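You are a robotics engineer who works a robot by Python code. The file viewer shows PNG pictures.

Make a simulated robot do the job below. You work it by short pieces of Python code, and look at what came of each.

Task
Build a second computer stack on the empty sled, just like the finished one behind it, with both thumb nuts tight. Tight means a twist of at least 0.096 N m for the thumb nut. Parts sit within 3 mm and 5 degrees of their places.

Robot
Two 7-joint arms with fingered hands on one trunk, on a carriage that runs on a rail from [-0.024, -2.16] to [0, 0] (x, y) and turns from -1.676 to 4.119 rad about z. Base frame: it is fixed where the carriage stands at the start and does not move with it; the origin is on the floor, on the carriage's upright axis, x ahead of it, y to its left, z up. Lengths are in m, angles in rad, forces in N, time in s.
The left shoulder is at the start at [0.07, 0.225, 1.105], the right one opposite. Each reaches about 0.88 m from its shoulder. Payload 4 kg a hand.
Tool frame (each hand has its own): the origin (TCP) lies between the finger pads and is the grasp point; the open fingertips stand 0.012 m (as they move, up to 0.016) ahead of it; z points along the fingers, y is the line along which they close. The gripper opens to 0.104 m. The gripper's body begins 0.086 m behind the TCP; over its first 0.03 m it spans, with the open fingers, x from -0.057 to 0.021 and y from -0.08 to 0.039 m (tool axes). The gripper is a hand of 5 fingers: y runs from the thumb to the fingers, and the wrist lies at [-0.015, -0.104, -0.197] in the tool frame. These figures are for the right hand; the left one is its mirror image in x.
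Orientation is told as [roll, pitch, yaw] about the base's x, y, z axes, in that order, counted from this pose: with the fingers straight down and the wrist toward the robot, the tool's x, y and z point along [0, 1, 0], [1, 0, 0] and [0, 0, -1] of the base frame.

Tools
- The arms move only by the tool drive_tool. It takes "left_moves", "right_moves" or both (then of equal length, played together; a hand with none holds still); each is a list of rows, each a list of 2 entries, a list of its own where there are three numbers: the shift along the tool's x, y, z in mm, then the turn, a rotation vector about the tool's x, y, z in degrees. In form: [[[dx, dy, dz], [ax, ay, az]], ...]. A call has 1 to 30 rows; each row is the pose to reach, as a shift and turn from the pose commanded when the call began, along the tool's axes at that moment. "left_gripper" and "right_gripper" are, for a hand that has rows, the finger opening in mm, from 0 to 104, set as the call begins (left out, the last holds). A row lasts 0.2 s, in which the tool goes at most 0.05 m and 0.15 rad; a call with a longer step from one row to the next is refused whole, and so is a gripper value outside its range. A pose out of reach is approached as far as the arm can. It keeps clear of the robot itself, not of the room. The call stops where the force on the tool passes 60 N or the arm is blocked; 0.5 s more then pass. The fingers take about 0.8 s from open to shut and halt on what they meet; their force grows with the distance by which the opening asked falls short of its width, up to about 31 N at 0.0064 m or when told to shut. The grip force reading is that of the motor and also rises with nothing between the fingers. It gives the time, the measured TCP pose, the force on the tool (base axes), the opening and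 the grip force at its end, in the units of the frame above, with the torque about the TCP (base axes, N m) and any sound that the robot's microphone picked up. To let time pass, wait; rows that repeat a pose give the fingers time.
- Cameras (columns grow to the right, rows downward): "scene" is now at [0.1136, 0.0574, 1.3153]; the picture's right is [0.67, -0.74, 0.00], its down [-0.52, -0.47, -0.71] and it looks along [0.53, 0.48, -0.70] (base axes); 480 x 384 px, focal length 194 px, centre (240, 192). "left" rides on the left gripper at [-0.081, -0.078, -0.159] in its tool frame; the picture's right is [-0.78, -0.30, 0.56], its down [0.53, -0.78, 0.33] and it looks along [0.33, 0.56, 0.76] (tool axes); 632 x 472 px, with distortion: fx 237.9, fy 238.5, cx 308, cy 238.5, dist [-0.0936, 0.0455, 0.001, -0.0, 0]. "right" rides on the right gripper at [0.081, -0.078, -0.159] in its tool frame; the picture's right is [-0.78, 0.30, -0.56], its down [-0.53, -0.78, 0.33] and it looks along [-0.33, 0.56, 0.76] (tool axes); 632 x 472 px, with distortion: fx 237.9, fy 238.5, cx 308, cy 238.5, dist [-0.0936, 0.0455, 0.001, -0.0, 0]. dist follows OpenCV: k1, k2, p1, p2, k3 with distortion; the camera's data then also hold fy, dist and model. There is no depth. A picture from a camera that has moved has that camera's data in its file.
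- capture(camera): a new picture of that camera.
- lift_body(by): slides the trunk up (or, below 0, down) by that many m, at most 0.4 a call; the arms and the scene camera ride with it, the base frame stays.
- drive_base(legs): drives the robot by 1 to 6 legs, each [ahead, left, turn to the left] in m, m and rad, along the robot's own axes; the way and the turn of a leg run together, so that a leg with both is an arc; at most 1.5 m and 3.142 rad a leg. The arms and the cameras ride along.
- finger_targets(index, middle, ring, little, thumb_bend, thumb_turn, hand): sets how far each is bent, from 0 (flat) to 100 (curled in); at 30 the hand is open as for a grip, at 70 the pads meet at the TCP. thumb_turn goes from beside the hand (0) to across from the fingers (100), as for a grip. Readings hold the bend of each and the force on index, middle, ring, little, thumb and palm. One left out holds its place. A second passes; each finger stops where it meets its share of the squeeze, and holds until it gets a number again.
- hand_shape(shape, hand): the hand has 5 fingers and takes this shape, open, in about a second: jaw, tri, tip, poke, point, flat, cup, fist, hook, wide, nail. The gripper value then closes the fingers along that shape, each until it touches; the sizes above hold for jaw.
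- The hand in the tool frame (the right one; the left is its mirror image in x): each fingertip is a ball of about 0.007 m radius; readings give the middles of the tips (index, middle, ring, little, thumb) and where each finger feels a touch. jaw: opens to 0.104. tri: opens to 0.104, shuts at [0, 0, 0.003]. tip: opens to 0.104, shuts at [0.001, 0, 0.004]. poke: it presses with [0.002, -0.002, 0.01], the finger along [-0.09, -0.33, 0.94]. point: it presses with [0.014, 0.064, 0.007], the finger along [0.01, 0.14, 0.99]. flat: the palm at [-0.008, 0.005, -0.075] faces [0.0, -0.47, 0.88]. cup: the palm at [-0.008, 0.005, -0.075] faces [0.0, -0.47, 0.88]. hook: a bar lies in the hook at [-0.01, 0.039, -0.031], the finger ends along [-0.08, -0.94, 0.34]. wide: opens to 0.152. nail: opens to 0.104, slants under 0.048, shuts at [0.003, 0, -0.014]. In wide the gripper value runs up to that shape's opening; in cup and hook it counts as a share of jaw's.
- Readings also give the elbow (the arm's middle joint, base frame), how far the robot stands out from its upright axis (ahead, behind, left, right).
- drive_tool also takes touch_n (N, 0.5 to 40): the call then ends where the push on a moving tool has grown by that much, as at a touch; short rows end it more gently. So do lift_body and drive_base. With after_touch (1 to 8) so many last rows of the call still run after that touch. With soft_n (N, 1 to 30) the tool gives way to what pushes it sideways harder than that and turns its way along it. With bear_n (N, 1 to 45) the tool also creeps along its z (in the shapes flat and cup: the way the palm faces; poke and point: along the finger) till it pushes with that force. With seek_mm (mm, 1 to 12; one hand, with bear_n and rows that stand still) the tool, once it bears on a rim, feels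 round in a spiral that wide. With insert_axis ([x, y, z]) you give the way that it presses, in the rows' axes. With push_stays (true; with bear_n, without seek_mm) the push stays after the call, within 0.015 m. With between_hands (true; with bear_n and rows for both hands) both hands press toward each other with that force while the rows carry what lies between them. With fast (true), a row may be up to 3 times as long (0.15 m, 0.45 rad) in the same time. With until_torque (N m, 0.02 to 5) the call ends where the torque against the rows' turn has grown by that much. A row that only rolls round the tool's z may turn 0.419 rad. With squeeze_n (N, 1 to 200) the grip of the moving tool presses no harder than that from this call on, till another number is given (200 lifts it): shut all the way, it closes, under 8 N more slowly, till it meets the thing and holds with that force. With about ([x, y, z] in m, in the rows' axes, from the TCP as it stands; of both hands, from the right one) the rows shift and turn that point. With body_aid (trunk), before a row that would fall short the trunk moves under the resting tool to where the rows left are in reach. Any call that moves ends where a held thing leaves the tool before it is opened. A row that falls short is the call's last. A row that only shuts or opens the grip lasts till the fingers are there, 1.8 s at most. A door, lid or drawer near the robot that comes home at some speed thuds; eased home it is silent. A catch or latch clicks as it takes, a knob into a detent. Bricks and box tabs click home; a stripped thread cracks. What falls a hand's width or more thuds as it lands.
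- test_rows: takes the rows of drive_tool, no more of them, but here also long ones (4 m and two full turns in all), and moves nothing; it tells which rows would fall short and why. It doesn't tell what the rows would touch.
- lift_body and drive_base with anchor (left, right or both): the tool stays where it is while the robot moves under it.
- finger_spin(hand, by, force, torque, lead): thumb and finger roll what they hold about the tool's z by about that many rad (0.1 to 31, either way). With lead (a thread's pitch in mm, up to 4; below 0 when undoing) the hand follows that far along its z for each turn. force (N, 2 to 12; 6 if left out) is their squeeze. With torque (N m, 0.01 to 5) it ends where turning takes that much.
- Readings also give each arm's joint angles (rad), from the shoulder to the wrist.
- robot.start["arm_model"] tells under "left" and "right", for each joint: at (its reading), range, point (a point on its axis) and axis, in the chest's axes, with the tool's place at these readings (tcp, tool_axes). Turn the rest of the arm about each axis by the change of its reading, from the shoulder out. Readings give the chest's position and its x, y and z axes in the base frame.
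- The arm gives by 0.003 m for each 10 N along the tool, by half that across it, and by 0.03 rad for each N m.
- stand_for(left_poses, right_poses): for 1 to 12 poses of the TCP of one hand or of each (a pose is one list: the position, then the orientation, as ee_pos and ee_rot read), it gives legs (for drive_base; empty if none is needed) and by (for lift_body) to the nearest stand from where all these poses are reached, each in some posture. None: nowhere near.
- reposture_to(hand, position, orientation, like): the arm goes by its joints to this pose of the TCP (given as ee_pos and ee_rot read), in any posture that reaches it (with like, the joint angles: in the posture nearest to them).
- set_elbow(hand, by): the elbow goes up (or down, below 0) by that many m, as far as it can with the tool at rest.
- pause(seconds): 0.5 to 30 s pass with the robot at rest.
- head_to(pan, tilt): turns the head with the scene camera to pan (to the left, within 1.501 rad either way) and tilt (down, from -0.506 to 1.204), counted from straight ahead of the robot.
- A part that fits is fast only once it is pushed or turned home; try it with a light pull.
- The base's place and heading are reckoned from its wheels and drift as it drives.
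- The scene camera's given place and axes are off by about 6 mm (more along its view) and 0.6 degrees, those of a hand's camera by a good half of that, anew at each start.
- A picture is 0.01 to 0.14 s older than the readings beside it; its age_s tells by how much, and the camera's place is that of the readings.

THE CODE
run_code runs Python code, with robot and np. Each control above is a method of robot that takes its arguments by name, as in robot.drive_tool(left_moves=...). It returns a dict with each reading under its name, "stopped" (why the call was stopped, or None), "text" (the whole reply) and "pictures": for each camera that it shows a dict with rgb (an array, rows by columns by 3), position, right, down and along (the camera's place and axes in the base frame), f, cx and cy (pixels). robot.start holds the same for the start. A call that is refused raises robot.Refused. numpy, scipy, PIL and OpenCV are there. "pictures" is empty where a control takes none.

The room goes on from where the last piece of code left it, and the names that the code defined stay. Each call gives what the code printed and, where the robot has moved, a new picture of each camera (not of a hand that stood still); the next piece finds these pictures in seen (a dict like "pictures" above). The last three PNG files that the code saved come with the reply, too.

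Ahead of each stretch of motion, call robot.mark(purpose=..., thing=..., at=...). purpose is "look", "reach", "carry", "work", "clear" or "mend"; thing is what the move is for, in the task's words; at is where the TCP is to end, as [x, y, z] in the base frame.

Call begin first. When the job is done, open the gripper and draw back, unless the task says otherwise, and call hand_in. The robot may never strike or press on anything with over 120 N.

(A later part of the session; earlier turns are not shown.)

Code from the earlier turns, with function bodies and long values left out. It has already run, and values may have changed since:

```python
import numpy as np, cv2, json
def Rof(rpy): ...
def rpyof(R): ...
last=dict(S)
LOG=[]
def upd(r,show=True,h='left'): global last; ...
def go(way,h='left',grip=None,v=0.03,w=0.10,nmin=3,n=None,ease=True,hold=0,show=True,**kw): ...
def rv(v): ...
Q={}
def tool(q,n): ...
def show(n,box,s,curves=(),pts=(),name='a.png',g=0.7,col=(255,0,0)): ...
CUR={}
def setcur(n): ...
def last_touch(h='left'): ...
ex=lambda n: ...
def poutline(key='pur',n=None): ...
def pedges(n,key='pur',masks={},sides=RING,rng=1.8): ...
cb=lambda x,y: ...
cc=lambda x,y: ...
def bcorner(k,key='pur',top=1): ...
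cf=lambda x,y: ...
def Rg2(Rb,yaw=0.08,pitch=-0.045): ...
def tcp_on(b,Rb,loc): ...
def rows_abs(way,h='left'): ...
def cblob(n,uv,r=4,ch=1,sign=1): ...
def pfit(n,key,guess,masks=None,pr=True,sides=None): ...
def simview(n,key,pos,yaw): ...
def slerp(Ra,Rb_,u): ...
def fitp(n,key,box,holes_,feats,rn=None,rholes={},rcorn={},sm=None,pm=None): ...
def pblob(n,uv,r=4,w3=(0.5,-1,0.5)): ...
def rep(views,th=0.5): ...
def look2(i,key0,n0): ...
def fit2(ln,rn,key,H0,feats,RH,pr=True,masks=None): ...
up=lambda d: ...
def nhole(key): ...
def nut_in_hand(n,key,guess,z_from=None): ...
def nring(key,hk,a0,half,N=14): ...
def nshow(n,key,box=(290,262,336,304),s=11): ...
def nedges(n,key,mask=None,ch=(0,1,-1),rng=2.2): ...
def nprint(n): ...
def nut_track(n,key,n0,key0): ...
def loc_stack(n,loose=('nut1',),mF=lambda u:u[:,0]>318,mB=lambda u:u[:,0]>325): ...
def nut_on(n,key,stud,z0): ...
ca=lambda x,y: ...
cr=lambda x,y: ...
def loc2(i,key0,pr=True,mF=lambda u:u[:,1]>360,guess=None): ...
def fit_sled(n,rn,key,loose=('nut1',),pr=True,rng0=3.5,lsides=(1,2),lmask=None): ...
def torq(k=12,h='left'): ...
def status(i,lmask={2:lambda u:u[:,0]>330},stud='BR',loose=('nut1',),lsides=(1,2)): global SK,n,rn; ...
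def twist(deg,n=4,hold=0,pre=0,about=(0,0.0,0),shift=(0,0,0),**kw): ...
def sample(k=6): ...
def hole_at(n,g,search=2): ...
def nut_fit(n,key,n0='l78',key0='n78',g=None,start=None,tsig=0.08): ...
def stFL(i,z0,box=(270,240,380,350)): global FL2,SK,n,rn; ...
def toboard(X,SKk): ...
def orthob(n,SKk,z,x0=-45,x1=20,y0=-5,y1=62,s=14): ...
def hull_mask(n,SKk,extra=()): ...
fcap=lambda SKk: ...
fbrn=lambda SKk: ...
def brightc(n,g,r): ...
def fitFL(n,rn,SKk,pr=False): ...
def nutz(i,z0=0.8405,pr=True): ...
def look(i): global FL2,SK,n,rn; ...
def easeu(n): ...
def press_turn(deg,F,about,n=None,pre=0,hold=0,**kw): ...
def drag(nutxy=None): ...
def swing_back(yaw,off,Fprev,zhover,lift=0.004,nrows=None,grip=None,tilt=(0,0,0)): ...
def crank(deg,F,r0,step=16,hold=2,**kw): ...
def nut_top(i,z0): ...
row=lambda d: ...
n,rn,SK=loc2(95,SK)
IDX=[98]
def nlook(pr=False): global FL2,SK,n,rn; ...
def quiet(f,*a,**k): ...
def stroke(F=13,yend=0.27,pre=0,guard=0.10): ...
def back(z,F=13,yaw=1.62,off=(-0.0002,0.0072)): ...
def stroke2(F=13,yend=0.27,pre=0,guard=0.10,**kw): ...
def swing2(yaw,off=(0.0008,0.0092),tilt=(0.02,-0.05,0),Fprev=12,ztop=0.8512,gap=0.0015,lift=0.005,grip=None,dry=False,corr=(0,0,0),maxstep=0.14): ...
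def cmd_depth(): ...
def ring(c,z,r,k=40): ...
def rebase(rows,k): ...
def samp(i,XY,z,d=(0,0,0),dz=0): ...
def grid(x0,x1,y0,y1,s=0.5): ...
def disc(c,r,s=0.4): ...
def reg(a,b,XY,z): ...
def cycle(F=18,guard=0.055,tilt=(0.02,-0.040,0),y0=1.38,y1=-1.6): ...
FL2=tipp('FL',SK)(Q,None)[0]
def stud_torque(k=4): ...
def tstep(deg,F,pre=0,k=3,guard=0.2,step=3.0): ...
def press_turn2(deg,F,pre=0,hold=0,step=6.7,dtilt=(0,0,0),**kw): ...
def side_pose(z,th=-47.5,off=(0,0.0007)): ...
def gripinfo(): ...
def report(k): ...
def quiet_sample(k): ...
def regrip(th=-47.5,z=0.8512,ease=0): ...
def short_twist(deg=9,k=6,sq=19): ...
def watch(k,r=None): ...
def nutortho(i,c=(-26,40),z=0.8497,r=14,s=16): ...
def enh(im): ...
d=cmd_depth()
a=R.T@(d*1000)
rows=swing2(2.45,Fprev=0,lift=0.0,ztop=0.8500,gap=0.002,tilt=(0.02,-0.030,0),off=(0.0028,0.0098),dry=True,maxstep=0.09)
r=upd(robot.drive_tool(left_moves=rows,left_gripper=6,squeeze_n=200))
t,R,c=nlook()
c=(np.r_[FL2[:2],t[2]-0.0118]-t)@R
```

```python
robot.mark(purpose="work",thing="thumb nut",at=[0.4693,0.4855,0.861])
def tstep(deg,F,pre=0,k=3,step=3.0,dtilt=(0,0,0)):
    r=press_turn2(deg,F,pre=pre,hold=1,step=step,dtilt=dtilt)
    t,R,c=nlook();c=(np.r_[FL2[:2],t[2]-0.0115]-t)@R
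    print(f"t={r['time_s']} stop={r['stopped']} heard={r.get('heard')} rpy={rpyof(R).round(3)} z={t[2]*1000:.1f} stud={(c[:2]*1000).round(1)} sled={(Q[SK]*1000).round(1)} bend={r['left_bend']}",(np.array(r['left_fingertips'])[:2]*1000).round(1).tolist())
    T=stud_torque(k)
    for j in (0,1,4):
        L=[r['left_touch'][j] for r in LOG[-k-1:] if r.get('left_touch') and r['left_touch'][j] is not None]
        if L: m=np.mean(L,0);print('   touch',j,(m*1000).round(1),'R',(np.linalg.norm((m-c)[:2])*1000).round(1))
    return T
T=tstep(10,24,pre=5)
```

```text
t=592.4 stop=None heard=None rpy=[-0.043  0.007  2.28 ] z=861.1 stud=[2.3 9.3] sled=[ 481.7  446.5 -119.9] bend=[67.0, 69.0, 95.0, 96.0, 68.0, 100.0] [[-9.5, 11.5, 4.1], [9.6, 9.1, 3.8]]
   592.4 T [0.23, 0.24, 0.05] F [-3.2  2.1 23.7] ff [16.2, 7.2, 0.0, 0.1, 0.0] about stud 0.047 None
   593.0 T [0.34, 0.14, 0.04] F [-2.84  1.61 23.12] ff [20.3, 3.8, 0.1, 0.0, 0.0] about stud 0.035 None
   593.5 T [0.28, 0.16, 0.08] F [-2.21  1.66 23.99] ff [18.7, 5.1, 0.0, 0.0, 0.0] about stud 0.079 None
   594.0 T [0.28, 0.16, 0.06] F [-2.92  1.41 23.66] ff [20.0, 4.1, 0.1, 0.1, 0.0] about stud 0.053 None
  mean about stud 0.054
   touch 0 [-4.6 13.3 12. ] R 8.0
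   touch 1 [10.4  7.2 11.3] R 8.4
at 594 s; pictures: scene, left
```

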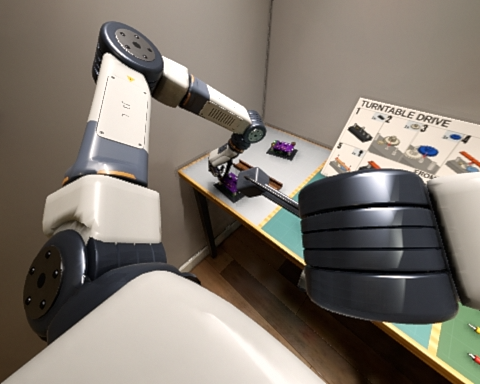

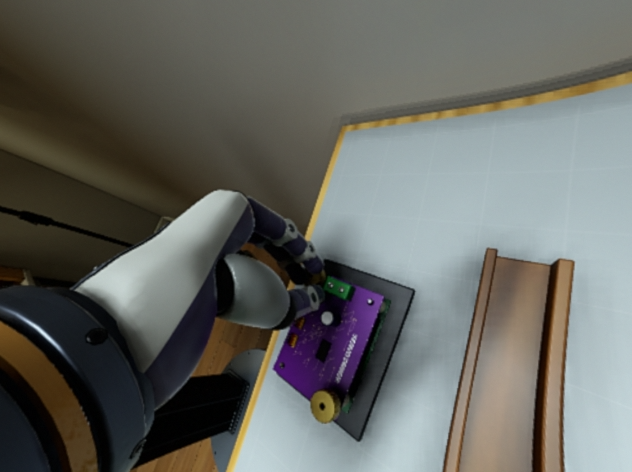

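```python
T=tstep(8,26,dtilt=(0,-0.028,0),step=2.0)
```

```text
t=595.5 stop=None heard=None rpy=[-0.066  0.006  2.14 ] z=861.0 stud=[1.7 8.4] sled=[ 481.1  446.9 -120.5] bend=[67.0, 69.0, 95.0, 96.0, 68.0, 100.0] [[-8.8, 10.6, 4.1], [8.6, 8.3, 2.9]]
   595.5 T [0.2, 0.17, 0.07] F [-4.   1.4 25.1] ff [14.1, 10.6, 0.0, 0.0, 0.0] about stud 0.051 None
   596.0 T [0.23, 0.17, 0.15] F [-4.28  1.87 24.79] ff [16.5, 8.8, 0.1, 0.1, 0.1] about stud 0.132 None
   596.5 T [0.24, 0.18, 0.14] F [-4.98  1.17 25.1 ] ff [17.5, 7.7, 0.0, 0.1, 0.0] about stud 0.114 None
   597.0 T [0.15, 0.21, 0.01] F [-4.87  1.55 24.54] ff [8.7, 15.5, 0.0, 0.1, 0.0] about stud -0.013 None
  mean about stud 0.071
   touch 0 [-5.  12.8 12.1] R 8.1
   touch 1 [10.8  6.8 10.9] R 9.2
at 597 s; pictures: scene, left
```

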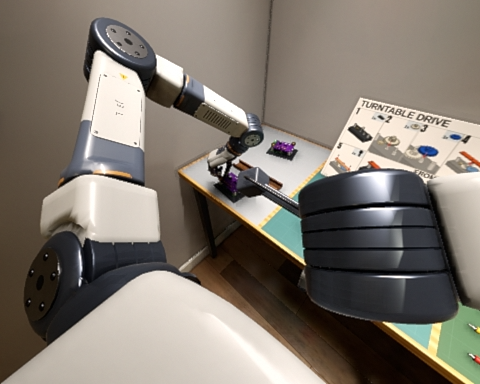

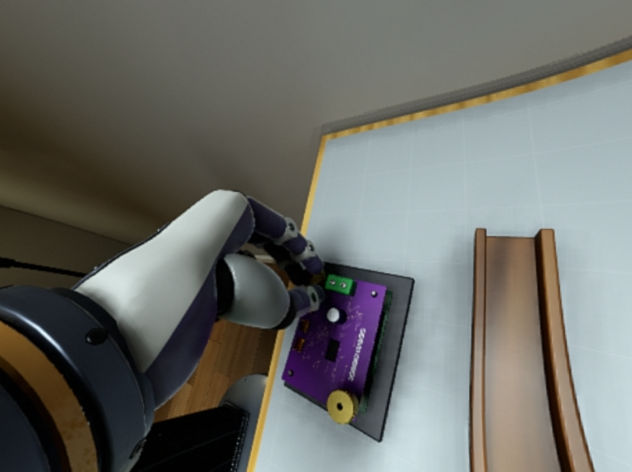

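```python
T=stud_torque(4)
for r in LOG[-9:]: print(r['time_s'],r['left_ee_rot'],(np.array(r['left_fingertips'])[:2]*1000).round(1).tolist(),[None if x is None else (np.array(x)*1000).round(1).tolist() for x in r['left_touch'][:2]],r['left_bend'][:2])
```

```text
597.0 T [0.15, 0.21, 0.01] F [-3.7  1.3 24.7] ff [8.7, 15.5, 0.0, 0.1, 0.0] about stud -0.007 None
   597.6 T [0.01, 0.28, -0.02] F [-3.02  0.45 24.07] ff [2.4, 21.5, 0.0, 0.0, 0.1] about stud -0.037 None
   598.1 T [0.08, 0.33, 0.0] F [-2.32  0.53 25.59] ff [1.7, 24.0, 0.0, 0.0, 0.0] about stud -0.012 None
   598.6 T [0.05, 0.37, 0.0] F [-2.89 -0.74 25.64] ff [1.8, 24.6, 0.1, 0.0, 0.0] about stud -0.023 None
   599.1 T [0.05, 0.35, -0.01] F [-4.1   0.42 26.8 ] ff [0.4, 26.5, 0.2, 0.0, 0.0] about stud -0.034 None
  mean about stud -0.023
594.0 [-0.043, 0.006, 2.279] [[-9.6, 11.5, 5.2], [8.9, 10.2, 4.1]] [[-4.9, 13.2, 12.5], [10.7, 8.1, 12.4]] [66.0, 68.0]
595.5 [-0.066, 0.006, 2.141] [[-8.8, 10.6, 4.1], [8.6, 8.3, 2.9]] [[-5.5, 13.4, 12.3], [10.7, 7.1, 10.9]] [67.0, 69.0]
596.0 [-0.064, 0.007, 2.139] [[-8.8, 10.6, 4.1], [8.6, 8.3, 2.9]] [[-4.7, 13.4, 12.7], [11.4, 6.9, 11.0]] [67.0, 69.0]
596.5 [-0.066, 0.007, 2.141] [[-9.2, 9.7, 3.8], [8.6, 8.3, 2.9]] [[-4.8, 12.9, 12.0], [10.0, 6.2, 10.5]] [67.0, 69.0]
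597.0 [-0.064, 0.007, 2.139] [[-9.2, 9.7, 3.8], [8.6, 8.3, 2.9]] [[-5.2, 11.4, 11.3], [11.1, 7.1, 11.3]] [67.0, 69.0]
597.6 [-0.06, 0.007, 2.134] [[-7.7, 6.7, 3.1], [8.4, 10.9, 3.0]] [[-5.1, 9.0, 10.8], [10.4, 7.5, 11.0]] [70.0, 68.0]
598.1 [-0.062, 0.008, 2.133] [[-7.7, 8.9, 3.7], [8.4, 10.9, 3.0]] [[-4.4, 10.3, 11.9], [10.9, 7.9, 10.7]] [68.0, 68.0]
598.6 [-0.062, 0.008, 2.134] [[-9.0, 9.2, 4.6], [9.0, 11.5, 3.9]] [[-5.3, 10.9, 11.7], [10.9, 7.8, 11.0]] [68.0, 68.0]
599.1 [-0.061, 0.007, 2.134] [[-10.3, 13.3, 4.2], [7.7, 10.2, 4.2]] [None, [10.2, 6.7, 11.3]] [65.0, 68.0]
at 599 s; pictures: scene
```

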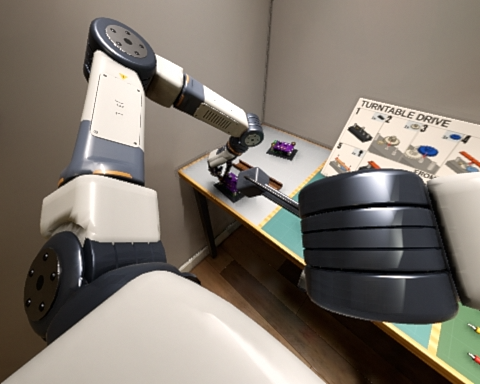

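```python
quiet(nlook);d=cmd_depth();print(d*1000)
t,R=tool(Q,n)
robot.mark(purpose="reach",thing="thumb nut",at=[0.4605,0.4895,0.866])
a=R.T@(d*1000);up=R.T@np.array([0,0,1.0])
rows=[[(a*0.4).tolist(),[0,0,0]],[(a*0.85).tolist(),[0,0,0]],[(a+up*4).tolist(),[0,0,0]],[(a+up*11).tolist(),[0,0,0]],[(a+up*14).tolist(),[0,0,0]]]
r=upd(robot.drive_tool(left_moves=rows))
t,R,c=nlook();print(t,Q[SK],r['left_bend'])
if t[2]>0.870:
    r=upd(robot.hand_shape(shape='tip',hand='left'),show=False);print(r['left_fingertips'],r['left_contact_force'])
    CUR['left']=(last['time_s'],t,R)
    p1,R1=side_pose(0.8665,th=-120,off=(0,-0.0003))
    r=go([(p1,R1)],grip=27,n=13)
    t,R,c=nlook();print(t,rpyof(R),c,Q[SK],r['left_fingertips'])
    tp=t+np.array(last['left_fingertips'])@R.T;print(toboard(tp[[0,4]],SK).round(1));nut_top(IDX[0]-1,0.85)
    show(n,(270,225,380,335),9,name='a.png',g=0.6,curves=[ring(FL2,0.8499,0.01)])
```

```text
[-1.466  -1.9949 12.875 ]
t 600.6 stopped None
   ee_pos [0.4668, 0.4817, 0.8761];   ee_rot [-0.059, 0.018, 2.136];   contact_force [-0.4, -0.5, 0.5];   torque [0.02, -0.03, 0.01];   finger_gap 0.0051;   grip_force 0.1;   finger forces [0.0, 0.0, 0.0, 0.0, 0.0, 0.0];   elbow [0.2508, 0.4802, 1.2512];
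   extra {"left joints allow a turn about the tool's z of": [6.283, -0.873]}
[0.4664 0.4825 0.8746] [ 0.4817  0.4473 -0.1211] [67.0, 66.0, 95.0, 96.0, 68.0, 100.0]
[[-0.0007, 0.0582, 0.0031], [0.009, -0.0046, -0.0435], [0.0253, -0.007, -0.0547], [0.0369, -0.0081, -0.0625], [0.0004, -0.0591, 0.0012]] [-0.1, 0.1, -0.2]
t 604.8 stopped None
   ee_pos [0.4595, 0.4902, 0.8678];   ee_rot [-0.002, 0.001, 0.925];   contact_force [1.1, 0.1, 0.1];   torque [0.0, 0.0, 0.03];   finger_gap 0.0256;   grip_force 0.2;   finger forces [0.1, 0.0, 0.0, 0.0, 0.0, 0.0];   elbow [0.1363, 0.5373, 1.228];
   extra {"left joints allow a turn about the tool's z of": [0.873, -2.269]}
[0.4598 0.4899 0.8663] [-0.0032 -0.0003  0.924 ] [-0.     -0.0003  0.0225] [ 0.4806  0.447  -0.1206] [[0.0001, 0.0197, 0.0046], [0.0077, -0.0037, -0.0471], [0.0253, -0.007, -0.0547], [0.0366, -0.0079, -0.062], [0.0001, -0.0214, 0.0035]]
[[-16.   57.2  24.7]
 [-36.6  21.7  25.8]]
153 nut top 850.1 res [-0.03  0.08] tcp [459.8 489.9 866.3] stud in tool [-0.  -0.3 22.5]
at 605 s; pictures: scene, left, a.png
```

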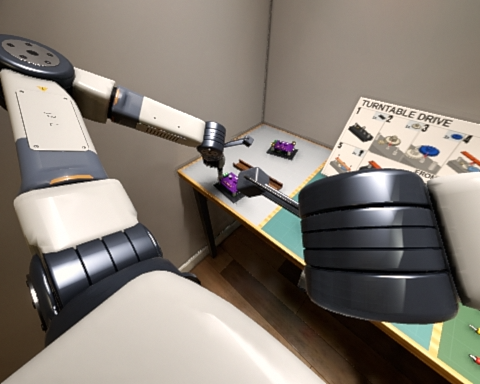

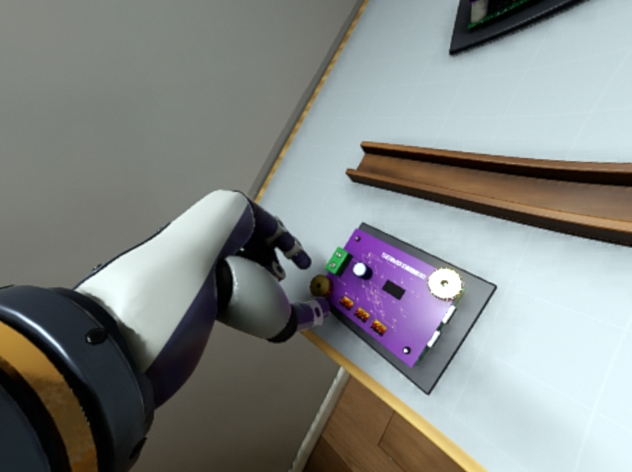

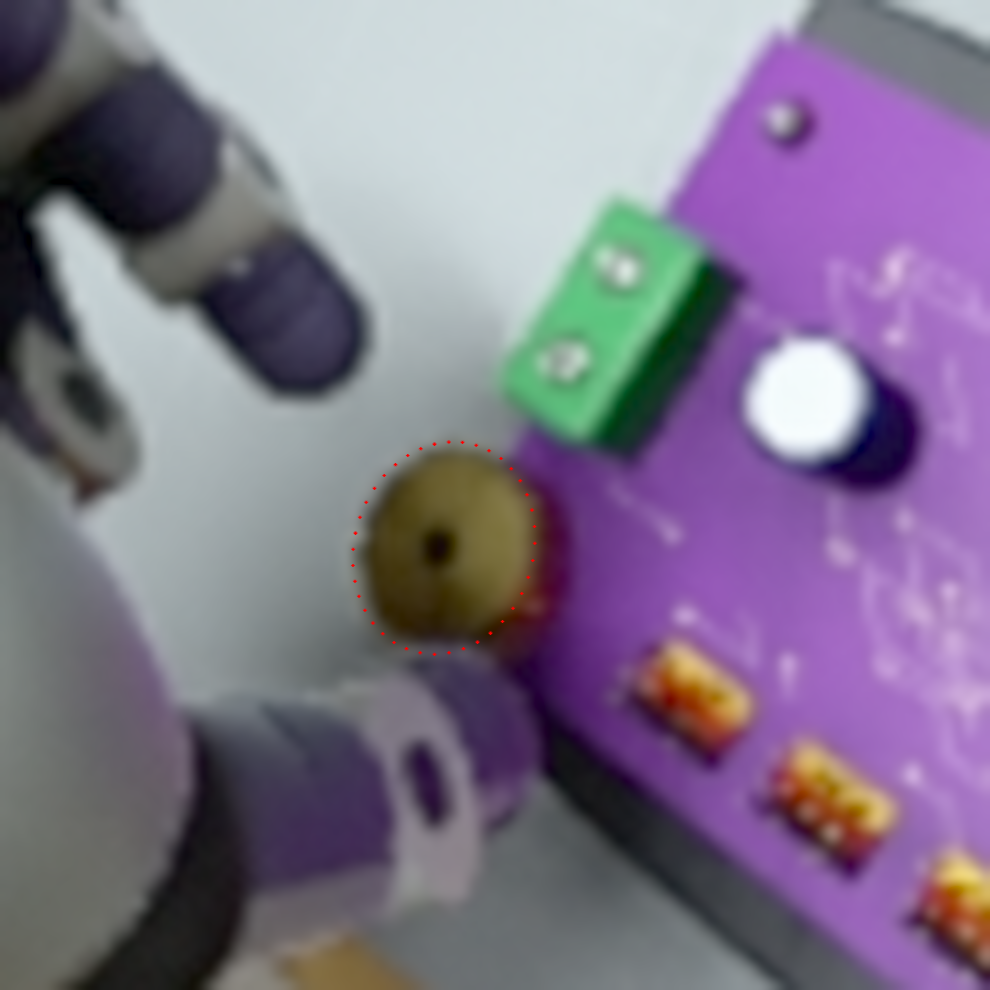

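```python
robot.mark(purpose="reach",thing="thumb nut",at=[0.4597,0.4896,0.850])
setcur(n)
p1,R1=side_pose(0.8497,th=-120,off=(0,-0.0006))
r=go([(p1,R1)],n=7,touch_n=2.5)
t,R,c=nlook();print(t,rpyof(R),c,Q[SK],last_touch())
def gripinfo():
    t,R,c=nlook();tc=last_touch() or [None]*5
    print('tcp',t.round(4),rpyof(R).round(3),'stud',(c*1000).round(1),'sled',(Q[SK]*1000).round(1))
    tp=t+np.array(last['left_fingertips'])@R.T
    for j in (0,4):
        b=toboard(tp[j],SK);d=b[:2]-[-25.9,39.9]
        s=f'  finger{j} tip {b.round(1)} R={np.linalg.norm(d):.1f} th={np.degrees(np.arctan2(d[1],d[0])):.0f} f={last["left_finger forces"][j]}'
        if tc[j] is not None:
            b=toboard(t+R@np.array(tc[j]),SK);d=b[:2]-[-25.9,39.9];s+=f' | touch {b.round(1)} R={np.linalg.norm(d):.1f} th={np.degrees(np.arctan2(d[1],d[0])):.0f}'
        print(s)
if r['stopped'] is None and np.linalg.norm(c[:2]-[0,-0.0006])<0.002 and abs(t[2]-0.8497)<0.0025:
    sh=[float(c[0]*800),float((c[1]+0.0006)*800),float((t[2]-0.8497)*800)]
    r=upd(robot.drive_tool(left_moves=[[sh,[0,0,0]]]*6,left_gripper=0,squeeze_n=7.5))
    gripinfo()
```

```text
t 606.5 stopped None
   ee_pos [0.4613, 0.4888, 0.8517];   ee_rot [-0.002, 0.001, 0.925];   contact_force [0.3, 0.5, 0.3];   torque [0.04, -0.02, -0.02];   finger_gap 0.0256;   grip_force 0.0;   finger forces [0.1, 0.0, 0.1, 0.0, 0.1, 0.1];   elbow [0.148, 0.5372, 1.2239];
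   extra {"left joints allow a turn about the tool's z of": [6.283, -2.269]}
[0.4607 0.4895 0.8501] [-0.0027 -0.0013  0.9241] [ 0.0003 -0.      0.0063] [ 0.4813  0.447  -0.1211] None
t 608.5 stopped None
   ee_pos [0.4618, 0.4892, 0.8517];   ee_rot [-0.002, 0.001, 0.925];   contact_force [-1.4, -1.2, 0.2];   torque [-0.03, -0.01, -0.02];   finger_gap 0.0162;   grip_force 3.3;   finger forces [2.5, 0.1, 0.0, 0.1, 4.4, 0.0];   elbow [0.148, 0.5372, 1.2239];
   extra {'left_mean force': [-1.16, -1.19, 0.13], 'left_touch': [[0.0, 0.0088, 0.0036], None, None, None, [-0.0004, -0.0107, 0.0029]], 'right_mean force': [-0.12, 0.0, 0.25], "left joints allow a turn about the tool's z of": [6.283, -2.269]}
tcp [0.4612 0.4899 0.8501] [-0.003 -0.002  0.924] stud [ 0.5 -0.6  6.2] sled [ 481.3  447.  -121.2]
  finger0 tip [-17.7  53.2   9.2] R=15.6 th=58 f=2.5 | touch [-20.7  47.8   9.5] R=9.4 th=57
  finger4 tip [-33.9  25.1   9.9] R=16.8 th=-118 f=4.4 | touch [-30.2  30.7  10.2] R=10.1 th=-115
at 609 s; pictures: scene, left
```

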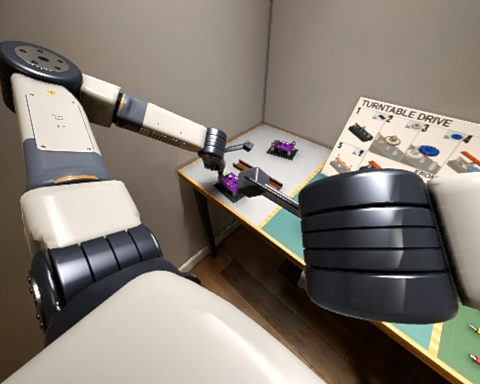

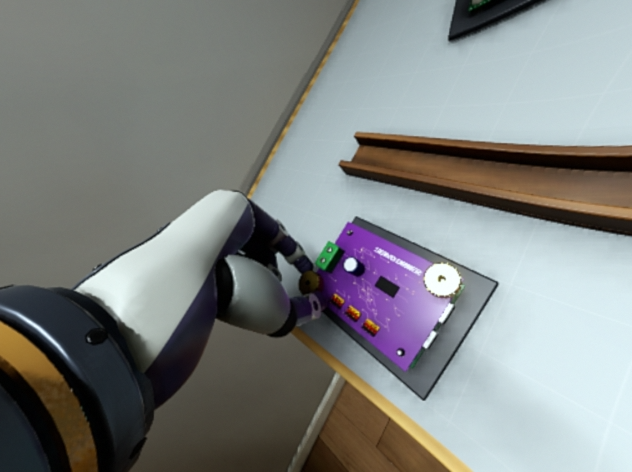

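```python
robot.mark(purpose="work",thing="thumb nut",at=[0.4612,0.4899,0.850])
def watch2(k):
    for i in range(k+1):
        r=LOG[-1] if i==0 else upd(robot.pause(seconds=0.5),show=False)
        tc=r.get('left_touch') or [None]*5
        print(r['time_s'],'yaw',r['left_ee_rot'][2],'Tz',r['left_torque'][2],'F',r.get('left_mean force',r['left_contact_force']),'ff',np.array(r['left_finger forces'])[[0,4]],r['left_grip_force'],[None if tc[j] is None else (np.array(tc[j])*1000).round(1).tolist() for j in (0,4)],(np.array(r['left_fingertips'])[[0,4]]*1000).round(1).tolist(),r.get('heard'),r['stopped'])
    print('mean T',np.mean([r['left_torque'][2] for r in LOG[-k-1:]]).round(3))
r=quiet(twist,11,n=4,pre=3,hold=1,about=(0.0002,-0.0008,0),shift=(0,0,0),left_gripper=0,squeeze_n=19)
watch2(3);gripinfo()
```

```text
610.6 yaw 0.74 Tz 0.02 F [-1.0, 0.4, -0.1] ff [12.4 13.6] 15.0 [[0.3, 8.8, 3.5], [-2.0, -9.9, 3.0]] [[-0.8, 13.0, 3.2], [-1.0, -14.3, 3.2]] None None
611.1 yaw 0.74 Tz 0.03 F [-1.37, -0.33, -0.11] ff [14.6 16.2] 19.3 [[-0.5, 10.6, 3.8], [0.0, -9.7, 3.3]] [[-0.7, 14.7, 4.0], [-1.0, -14.3, 3.2]] None None
611.6 yaw 0.735 Tz 0.0 F [-0.77, -1.1, 0.41] ff [18.3 18.5] 18.9 [[0.2, 8.8, 3.0], [-1.2, -10.3, 3.0]] [[-0.4, 12.4, 3.1], [0.4, -15.4, 3.1]] None None
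612.1 yaw 0.734 Tz 0.0 F [1.06, -1.7, 0.09] ff [18.4 18.6] 18.6 [[0.3, 9.7, 2.4], [-0.9, -10.4, 3.3]] [[-1.0, 13.2, 2.9], [-0.8, -15.0, 2.2]] None None
mean T 0.012
tcp [0.4613 0.4901 0.8498] [ 0.004 -0.     0.734] stud [ 0.1 -0.2  5.9] sled [ 481.7  447.2 -125.4]
  finger0 tip [-16.2  49.4   9.9] R=13.5 th=44 f=18.4 | touch [-19.5  47.5  10.4] R=10.0 th=50
  finger4 tip [-34.8  28.1  10.6] R=14.8 th=-127 f=18.6 | touch [-31.7  31.6   9.5] R=10.2 th=-125
at 612 s; pictures: scene, left
```

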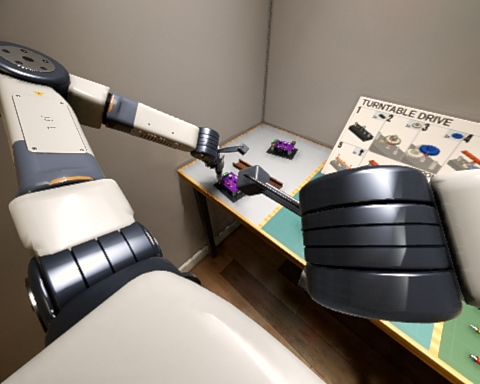

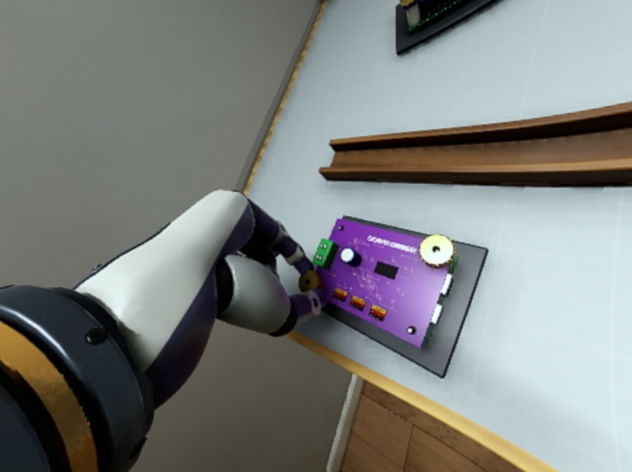

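```python
r=quiet(twist,-11,n=4,hold=0,about=(0.0001,-0.0004,0))
watch2(4);gripinfo()
```

```text
613.3 yaw 0.927 Tz -0.05 F [2.2, -3.2, 0.2] ff [19.1 19.4] 18.5 [[-0.6, 10.2, 3.2], [1.4, -10.2, 2.5]] [[-1.0, 13.2, 2.9], [2.8, -15.0, 2.6]] None None
613.8 yaw 0.927 Tz -0.04 F [0.99, -2.53, 0.13] ff [17.3 18.4] 18.9 [[-1.3, 9.4, 4.0], [1.2, -9.8, 3.2]] [[-2.0, 13.1, 3.7], [1.1, -14.7, 2.7]] None None
614.3 yaw 0.927 Tz -0.03 F [0.2, -2.62, 0.08] ff [16.7 18.7] 18.9 [[-1.2, 10.0, 3.1], [1.0, -9.5, 3.4]] [[-2.0, 13.1, 3.7], [0.2, -15.4, 3.5]] None None
614.8 yaw 0.927 Tz -0.04 F [0.17, -2.34, -0.51] ff [16.7 18.7] 18.8 [[-1.1, 9.6, 4.1], [1.4, -10.2, 2.6]] [[-2.0, 13.1, 3.7], [0.2, -15.4, 3.5]] None None
615.4 yaw 0.927 Tz 0.01 F [0.01, -2.56, -0.01] ff [16.7 18.8] 19.4 [[-1.3, 10.3, 4.6], [1.2, -10.2, 2.8]] [[-2.0, 13.1, 3.7], [0.2, -15.4, 3.5]] None None
mean T -0.03
tcp [0.4612 0.4893 0.8501] [ 0.    -0.002  0.926] stud [1.1 0.1 6.2] sled [ 481.4  447.4 -118.6]
  finger0 tip [-16.6  49.6   9.4] R=13.4 th=46 f=16.7 | touch [-18.6  47.5   8.5] R=10.5 th=46
  finger4 tip [-32.8  26.    9.6] R=15.5 th=-117 f=18.8 | touch [-31.1  31.   10.3] R=10.3 th=-120
at 615 s; pictures: scene, left
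```

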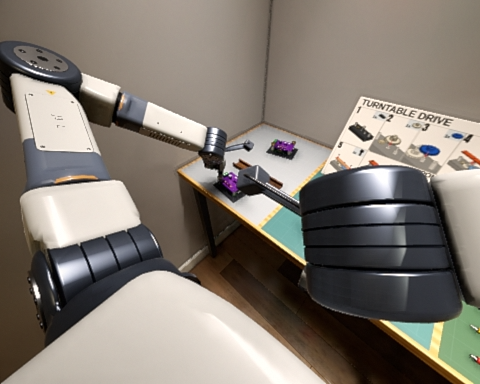

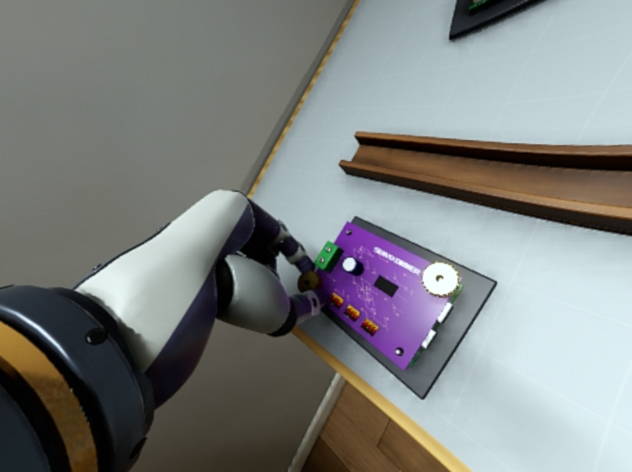

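```python
t,R=tool(Q,n);d=cmd_depth();print(d*1000)
r=upd(robot.drive_tool(left_moves=[[[0,0,0],[0,0,0]],[[0.5,0.2,0.3],[0,0,-0.8]],[[0.5,0.2,0.3],[0,0,-0.8]]],left_gripper=24,squeeze_n=200),show=False)
t,R,c=nlook();print(t,np.degrees(rpyof(R)[2]-Q[SK][2]),c*1000,Q[SK],last_touch())
if np.linalg.norm(c[:2]-[0,-0.0005])<0.0025:
    sh=[float(c[0]*800),float((c[1]+0.0005)*800),float((t[2]-0.8497)*800)]
    r=upd(robot.drive_tool(left_moves=[[sh,[0,0,0]]]*5,left_gripper=0,squeeze_n=7.5),show=False)
    r=upd(robot.drive_tool(left_moves=[[[0,0,0],[0,0,0]]]*9,left_gripper=0,squeeze_n=19),show=False)
    watch2(0);gripinfo()
```

```text
[ 0.2136 -1.2802  0.7   ]
[0.4611 0.491  0.8499] 60.57267617155011 [-0.2495 -0.6897  6.0466] [ 0.4819  0.4477 -0.1186] None
620.7 yaw 0.939 Tz 0.0 F [-0.12, -0.53, 0.45] ff [7.6 8.8] 8.0 [[0.0, 9.8, 4.3], [0.4, -10.2, 3.1]] [[-0.9, 13.9, 3.6], [-0.3, -14.8, 3.0]] None None
mean T 0.0
tcp [0.4604 0.4896 0.8493] [ 0.001 -0.003  0.938] stud [ 0.6 -0.1  5.4] sled [ 480.8  447.3 -118.5]
  finger0 tip [-17.6  51.3   8.7] R=14.1 th=54 f=7.6 | touch [-20.4  48.2   8. ] R=10.0 th=57
  finger4 tip [-32.2  26.6   9.2] R=14.7 th=-116 f=8.8 | touch [-30.6  31.    9.1] R=10.1 th=-118
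at 621 s; pictures: scene, left
```

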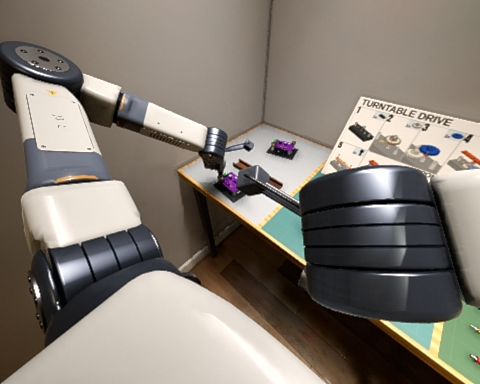

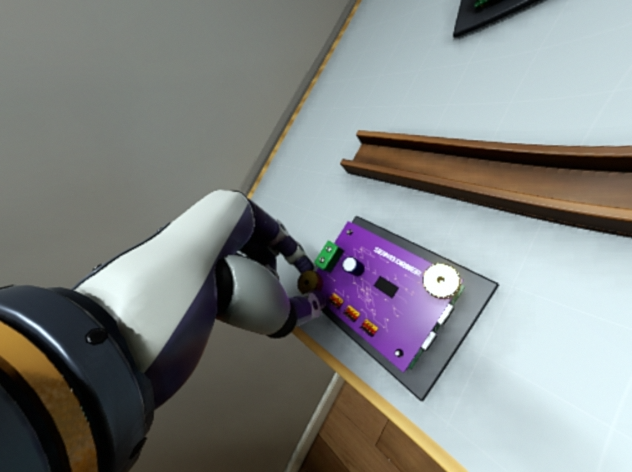

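```python
print([(r['time_s'],r['left_grip_force'],r['left_finger_gap']) for r in LOG[-4:]])
watch2(2)
```

```text
[(615.4, 19.4, 0.0139), (617.1, 0.1, 0.0224), (618.9, 3.6, 0.0152), (620.7, 8.0, 0.017)]
620.7 yaw 0.939 Tz 0.0 F [-0.12, -0.53, 0.45] ff [7.6 8.8] 8.0 [[0.0, 9.8, 4.3], [0.4, -10.2, 3.1]] [[-0.9, 13.9, 3.6], [-0.3, -14.8, 3.0]] None None
621.2 yaw 0.939 Tz 0.0 F [-0.03, -0.19, 0.2] ff [7.6 8.6] 9.0 [[0.1, 9.9, 4.2], [-0.2, -10.5, 2.4]] [[-0.9, 13.9, 3.6], [-0.3, -14.8, 3.0]] None None
621.7 yaw 0.939 Tz -0.03 F [-0.19, -0.65, 0.31] ff [7.6 8.7] 8.3 [[0.2, 9.8, 4.1], [1.1, -9.6, 3.1]] [[-0.9, 13.9, 3.6], [-0.3, -14.8, 3.0]] None None
mean T -0.01
at 622 s; pictures: scene
```

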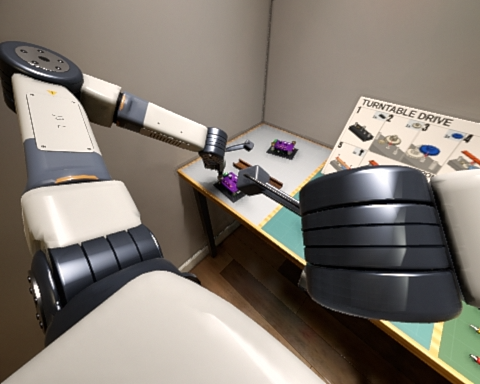

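```python
r=quiet(twist,5,n=2,hold=4,about=(0.0003,-0.0003,0),left_gripper=0,squeeze_n=21)
watch2(2)
```

```text
623.0 yaw 0.857 Tz 0.02 F [-1.05, -0.42, -0.07] ff [8.4 9.5] 9.3 [[0.6, 9.5, 4.2], [0.2, -9.6, 3.1]] [[-0.9, 13.9, 3.6], [-0.3, -14.8, 3.0]] None None
623.5 yaw 0.857 Tz -0.01 F [-0.59, 0.15, 0.29] ff [8.5 9.4] 10.1 [[0.2, 10.0, 3.9], [-0.4, -10.8, 2.9]] [[-0.9, 13.9, 3.6], [-0.3, -14.8, 3.0]] None None
624.0 yaw 0.857 Tz 0.03 F [-0.6, -0.22, -0.17] ff [8.5 9.4] 9.8 [[0.1, 10.3, 4.5], [0.7, -10.0, 3.2]] [[-0.9, 13.9, 3.6], [-0.3, -14.8, 3.0]] None None
mean T 0.013
at 624 s; pictures: scene, left
```

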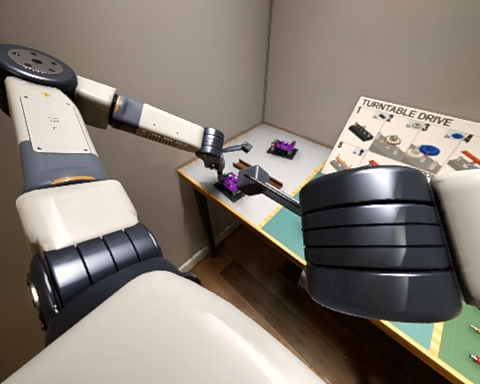

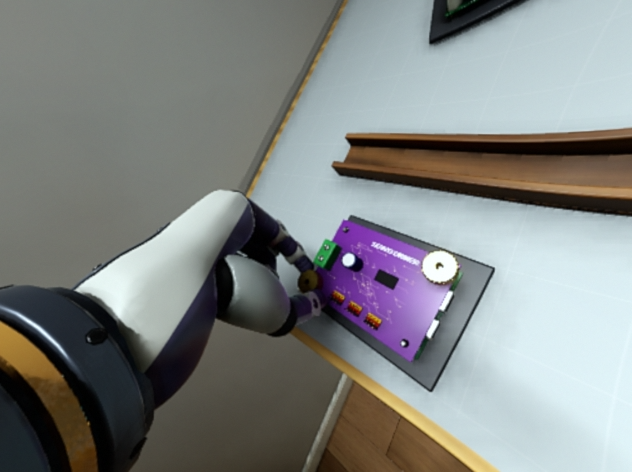

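```python
robot.mark(purpose="mend",thing="thumb nut",at=[0.4605,0.4905,0.866])
rows=[[[0,0,0],[0,0,0]],[[0,0,-2],[0,0,0]],[[0,0,-10],[0,0,-1]],[[0,0,-19],[0,0,-4]],[[0,0,-24],[0,0,-8]]]
r=upd(robot.drive_tool(left_moves=rows,left_gripper=26,squeeze_n=200),show=False)
t,R,c=nlook();print(t,Q[SK])
if t[2]>0.870:
    r=upd(robot.hand_shape(shape='tri',hand='left'),show=False)
    CUR['left']=(last['time_s'],t,R)
    p1,R1=side_pose(0.8655,th=-44,off=(-0.0009,0.0006));R1=R1@rv([0.015,0,0])
    r=go([(p1,R1)],grip=25,n=13)
    t,R,c=nlook();print(t,rpyof(R),c,Q[SK],r['left_fingertips'])
    tp=t+np.array(last['left_fingertips'])@R.T;print(toboard(tp[[0,1,4]],SK).round(1));nut_top(IDX[0]-1,0.85)
```

```text
[0.4615 0.4895 0.8729] [ 0.4817  0.4476 -0.1186]
t 630.0 stopped None
   ee_pos [0.4607, 0.4903, 0.8684];   ee_rot [-0.002, 0.011, 2.256];   contact_force [-0.5, -0.3, -1.2];   torque [0.0, -0.02, 0.0];   finger_gap 0.0243;   grip_force 0.0;   finger forces [0.0, 0.0, 0.0, 0.1, 0.0, 0.0];   elbow [0.253, 0.4835, 1.2389];
   extra {"left joints allow a turn about the tool's z of": [2.094, -0.873]}
[0.4602 0.4908 0.866 ] [-0.0005  0.012   2.2548] [-0.0004 -0.0005  0.0222] [ 0.482   0.4478 -0.1177] [[-0.0094, 0.019, 0.004], [0.0097, 0.0186, 0.0028], [0.0254, -0.0068, -0.0554], [0.0366, -0.008, -0.0621], [0.0, -0.0202, 0.0033]]
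[[-33.8  60.1  24.8]
 [-46.8  46.1  26. ]
 [-12.2  26.1  26. ]]
161 nut top 850.1 res [-0.05  0.16] tcp [460.2 490.8 866. ] stud in tool [-0.4 -0.5 22.2]
at 630 s; pictures: scene, left
```

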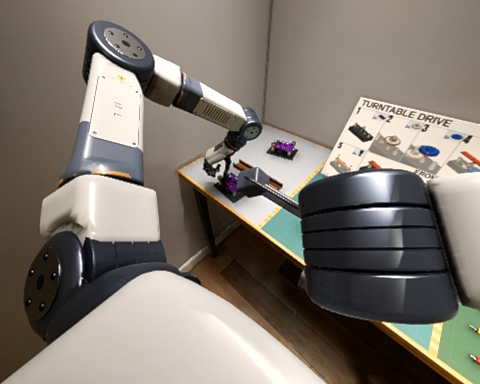

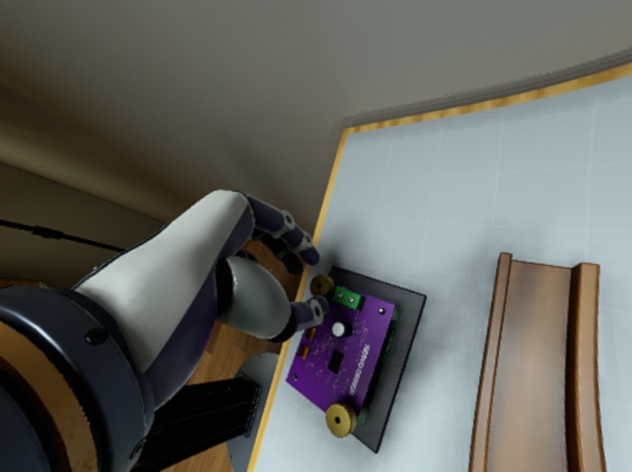

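```python
def gripinfo():
    t,R,c=nlook();tc=last_touch() or [None]*5
    print('tcp',t.round(4),rpyof(R).round(3),'hand th',np.degrees(rpyof(R)[2]-Q[SK][2]-np.pi).round(1),'stud',(c*1000).round(1),'sled',(Q[SK]*1000).round(1))
    tp=t+np.array(last['left_fingertips'])@R.T
    for j in (0,1,4):
        b=toboard(tp[j],SK);d=b[:2]-[-25.9,39.9]
        s=f'  finger{j} tip {b.round(1)} R={np.linalg.norm(d):.1f} th={np.degrees(np.arctan2(d[1],d[0])):.0f} f={last["left_finger forces"][j]}'
        if tc[j] is not None:
            b=toboard(t+R@np.array(tc[j]),SK);d=b[:2]-[-25.9,39.9];s+=f' | touch {b.round(1)} R={np.linalg.norm(d):.1f} th={np.degrees(np.arctan2(d[1],d[0])):.0f}'
        print(s)
robot.mark(purpose="reach",thing="thumb nut",at=[0.4602,0.4905,0.8507])
setcur(n)
p1,R1=side_pose(0.8505,th=-44,off=(-0.0009,0.0005));R1=R1@rv([0.015,0,0])
r=go([(p1,R1)],n=7,touch_n=2.5)
t,R,c=nlook();print(t,rpyof(R),c,Q[SK],last_touch())
c=(np.r_[FL2[:2],t[2]-0.003]-t)@R
if r['stopped'] is None and np.linalg.norm(c[:2]-[-0.0009,0.0005])<0.002 and abs(t[2]-0.8505)<0.0025:
    sh=[float((c[0]+0.0009)*800),float((c[1]-0.0005)*800),float((t[2]-0.8505)*900)]
    r=upd(robot.drive_tool(left_moves=[[sh,[0,0,0]]]*6,left_gripper=0,squeeze_n=7.5))
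    gripinfo()
```

```text
t 631.8 stopped None
   ee_pos [0.4606, 0.4884, 0.8517];   ee_rot [-0.002, 0.011, 2.254];   contact_force [-0.3, -0.4, 0.0];   torque [0.0, -0.02, -0.02];   finger_gap 0.0243;   grip_force 0.1;   finger forces [0.0, 0.1, 0.0, 0.0, 0.1, 0.1];   elbow [0.2631, 0.4808, 1.2321];
   extra {"left joints allow a turn about the tool's z of": [6.283, -0.873]}
[0.4607 0.4888 0.8507] [-0.0003  0.0122  2.2546] [-0.0003  0.0013  0.0068] [ 0.4812  0.4474 -0.1161] None
t 634.0 stopped None
   ee_pos [0.4597, 0.489, 0.8521];   ee_rot [-0.002, 0.011, 2.256];   contact_force [-0.3, 0.2, -0.7];   torque [0.02, 0.0, 0.03];   finger_gap 0.0119;   grip_force 6.2;   finger forces [4.7, 2.2, 0.1, 0.0, 6.5, 0.1];   elbow [0.2612, 0.479, 1.2315];
   extra {'left_mean force': [-0.19, 0.26, 0.18], 'left_touch': [[-0.0052, 0.0094, 0.0035], [0.0066, 0.0075, 0.0041], None, None, [0.0007, -0.0098, 0.0026]], 'right_mean force': [0.06, 0.09, 0.04], "left joints allow a turn about the tool's z of": [6.283, -0.873]}
tcp [0.4598 0.489  0.8508] [0.    0.012 2.255] hand th -44.1 stud [-1.3  0.5  7. ] sled [ 481.5  447.5 -117.2]
  finger0 tip [-29.1  54.5   9.6] R=14.9 th=102 f=4.7 | touch [-29.6  48.9  10.2] R=9.8 th=112
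  finger1 tip [-41.3  41.1   9.3] R=15.5 th=176 f=2.2 | touch [-36.4  39.1   9.6] R=10.6 th=-176
  finger4 tip [-15.2  28.3  11.4] R=15.8 th=-47 f=6.5 | touch [-19.9  31.4  11.4] R=10.4 th=-55
at 634 s; pictures: scene, left
```

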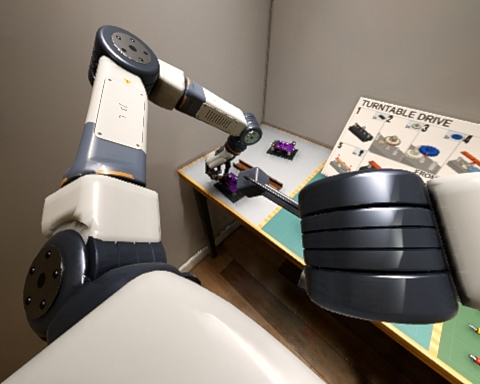

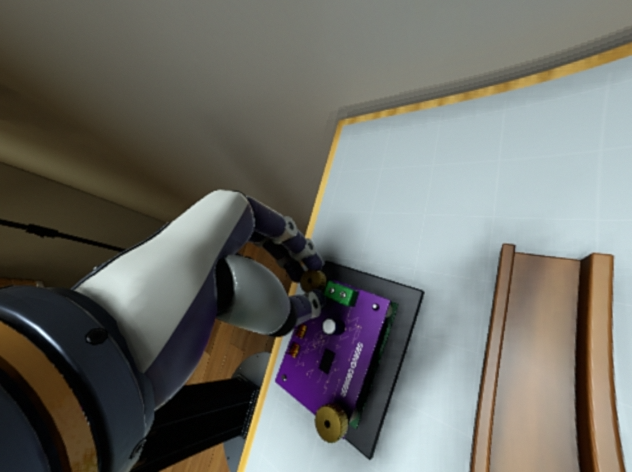

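```python
robot.mark(purpose="work",thing="thumb nut",at=[0.4612,0.490,0.8507])
def report(k):
    L=LOG[-k:]
    try:
        tc=[np.mean([r['left_touch'][j] for r in L],0)*1000 for j in (0,1,4)]
    except Exception: print('a finger lost touch');return
    ff=np.mean([r['left_finger forces'] for r in L],0);F=np.mean([r['left_contact_force'] for r in L],0)
    P=np.array(tc)[:,:2];cc=np.linalg.solve(2*(P[1:]-P[0]),(P[1:]**2).sum(1)-(P[0]**2).sum());Rr=np.linalg.norm(P[0]-cc)
    ys=sum(f*(x[1]-cc[1])/Rr for f,x in zip(ff[:2],tc[:2]))
    R=Rof(L[-1]['left_ee_rot']);rr=R@np.r_[cc/1000,0];T=np.mean([r['left_torque'][2] for r in L])
    print('T',T.round(3),'about nut',round(T-(rr[0]*F[1]-rr[1]*F[0]),3),'touch',[x.round(1) for x in tc],'circle',cc.round(1),Rr.round(2),'ff',ff[[0,1,4]].round(1),'fingers y',ys.round(1),'F tool',(F@R).round(1))
r=quiet(twist,12,n=4,pre=4,hold=1,about=(0,-0.008,0),left_gripper=0,squeeze_n=19)
watch(4);gripinfo()
```

```text
636.0 yaw 2.051 Tz 0.09 F [-2.1, -1.6, -0.1] ff [13.3 13.3 19. ] 19.1 [[-7.4, 9.4, 4.8], [6.0, 7.7, 5.0], [-2.1, -9.4, 3.5]] None
636.5 yaw 2.048 Tz 0.11 F [-2.33, -0.48, 0.66] ff [12.8 12.7 18.8] 19.4 [[-7.8, 8.6, 5.0], [5.5, 7.0, 4.2], [-0.9, -9.0, 3.5]] None
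637.0 yaw 2.05 Tz 0.09 F [-2.81, -0.45, 0.49] ff [13.2 12.4 19.3] 18.7 [[-7.0, 9.4, 4.2], [6.4, 7.1, 4.1], [-1.1, -9.0, 2.2]] None
637.5 yaw 2.05 Tz 0.1 F [-2.54, 0.0, 0.63] ff [12.6 12.9 21. ] 19.1 [[-8.0, 8.4, 5.0], [5.1, 6.6, 3.9], [0.4, -10.3, 3.2]] None
638.0 yaw 2.05 Tz 0.12 F [-2.86, -0.37, 0.91] ff [12.7 13.1 20.9] 19.0 [[-7.4, 8.0, 4.8], [7.1, 7.2, 4.0], [0.4, -9.8, 4.0]] None
T 0.102 about nut 0.099 touch [array([-7.5,  8.8,  4.8]), array([6. , 7.1, 4.2]), array([-0.7, -9.5,  3.3])] circle [-1.6  0.5] 10.1 ff [12.9 12.9 19.8] fingers y 18.9 F tool [ 2.7  1.  -0.3]
tcp [0.4608 0.4906 0.8507] [0.004 0.018 2.049] hand th -54.6 stud [-1.8  0.8  6.8] sled [ 482.1  448.9 -139.7]
  finger0 tip [-27.4  53.5   8.8] R=13.7 th=96 f=12.7 | touch [-25.4  49.    8.7] R=9.1 th=87
  finger1 tip [-40.1  41.   10. ] R=14.2 th=176 f=13.1 | touch [-36.8  40.    9.6] R=10.9 th=180
  finger4 tip [-19.   25.9  10.8] R=15.6 th=-64 f=20.9 | touch [-21.5  30.    9.9] R=10.8 th=-66
at 638 s; pictures: scene, left
```

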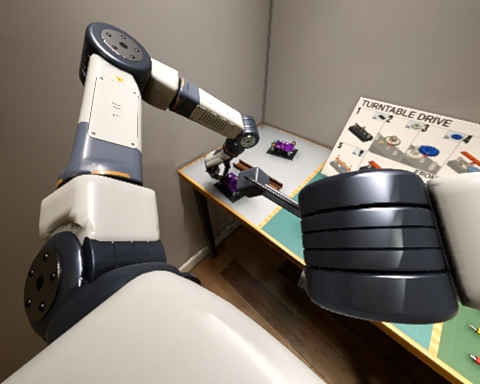

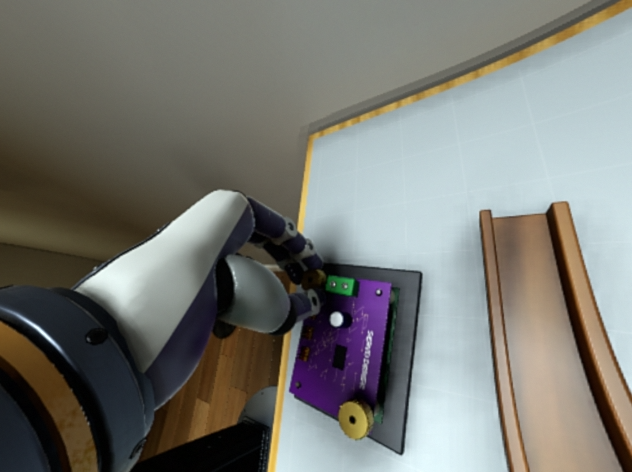

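```python
r=quiet(twist,6,n=2,hold=1,about=(-0.0016,-0.002,0))
watch(4);gripinfo()
```

```text
638.8 yaw 1.947 Tz 0.19 F [-1.5, -0.3, 2.0] ff [12.1 14.3 21.6] 18.6 [[-7.2, 10.0, 5.6], [6.2, 6.7, 4.0], [-0.5, -11.1, 4.5]] None
639.4 yaw 1.945 Tz 0.22 F [-0.85, 0.04, 1.89] ff [12.4 13.7 22.1] 18.9 [[-7.2, 11.1, 5.8], [6.2, 7.0, 3.5], [-0.5, -10.6, 4.5]] None
639.9 yaw 1.947 Tz 0.21 F [-0.02, 0.35, 2.07] ff [12.2 13.6 22. ] 19.1 [[-6.9, 9.5, 4.6], [6.0, 6.7, 4.7], [0.0, -11.8, 3.3]] None
640.4 yaw 1.947 Tz 0.19 F [0.11, 0.39, 2.01] ff [12.2 14.  22.6] 19.0 [[-7.0, 9.8, 5.8], [6.7, 6.9, 4.1], [0.2, -12.0, 3.8]] None
640.9 yaw 1.947 Tz 0.21 F [0.37, 0.1, 1.65] ff [12.  14.2 23.3] 19.0 [[-6.6, 9.7, 5.1], [6.2, 6.6, 4.2], [-0.2, -11.8, 5.1]] None
T 0.204 about nut 0.204 touch [array([-7. , 10. ,  5.4]), array([6.3, 6.8, 4.1]), array([ -0.2, -11.5,   4.2])] circle [-2.5 -0.4] 11.32 ff [12.2 14.  22.3] fingers y 20.0 F tool [ 0.1  0.1 -2. ]
tcp [0.461  0.4907 0.8506] [0.001 0.018 1.946] hand th -60.4 stud [-1.5  0.9  6.7] sled [ 482.   448.8 -142.3]
  finger0 tip [-25.8  53.7   8.8] R=13.8 th=89 f=12.0 | touch [-25.8  50.1   8.4] R=10.2 th=89
  finger1 tip [-39.6  42.8  10. ] R=14.0 th=168 f=14.2 | touch [-35.4  41.1   9.3] R=9.6 th=173
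  finger4 tip [-19.3  26.7  10.3] R=14.8 th=-63 f=23.3 | touch [-20.7  28.2   8.7] R=12.8 th=-66
at 641 s; pictures: scene, left
```

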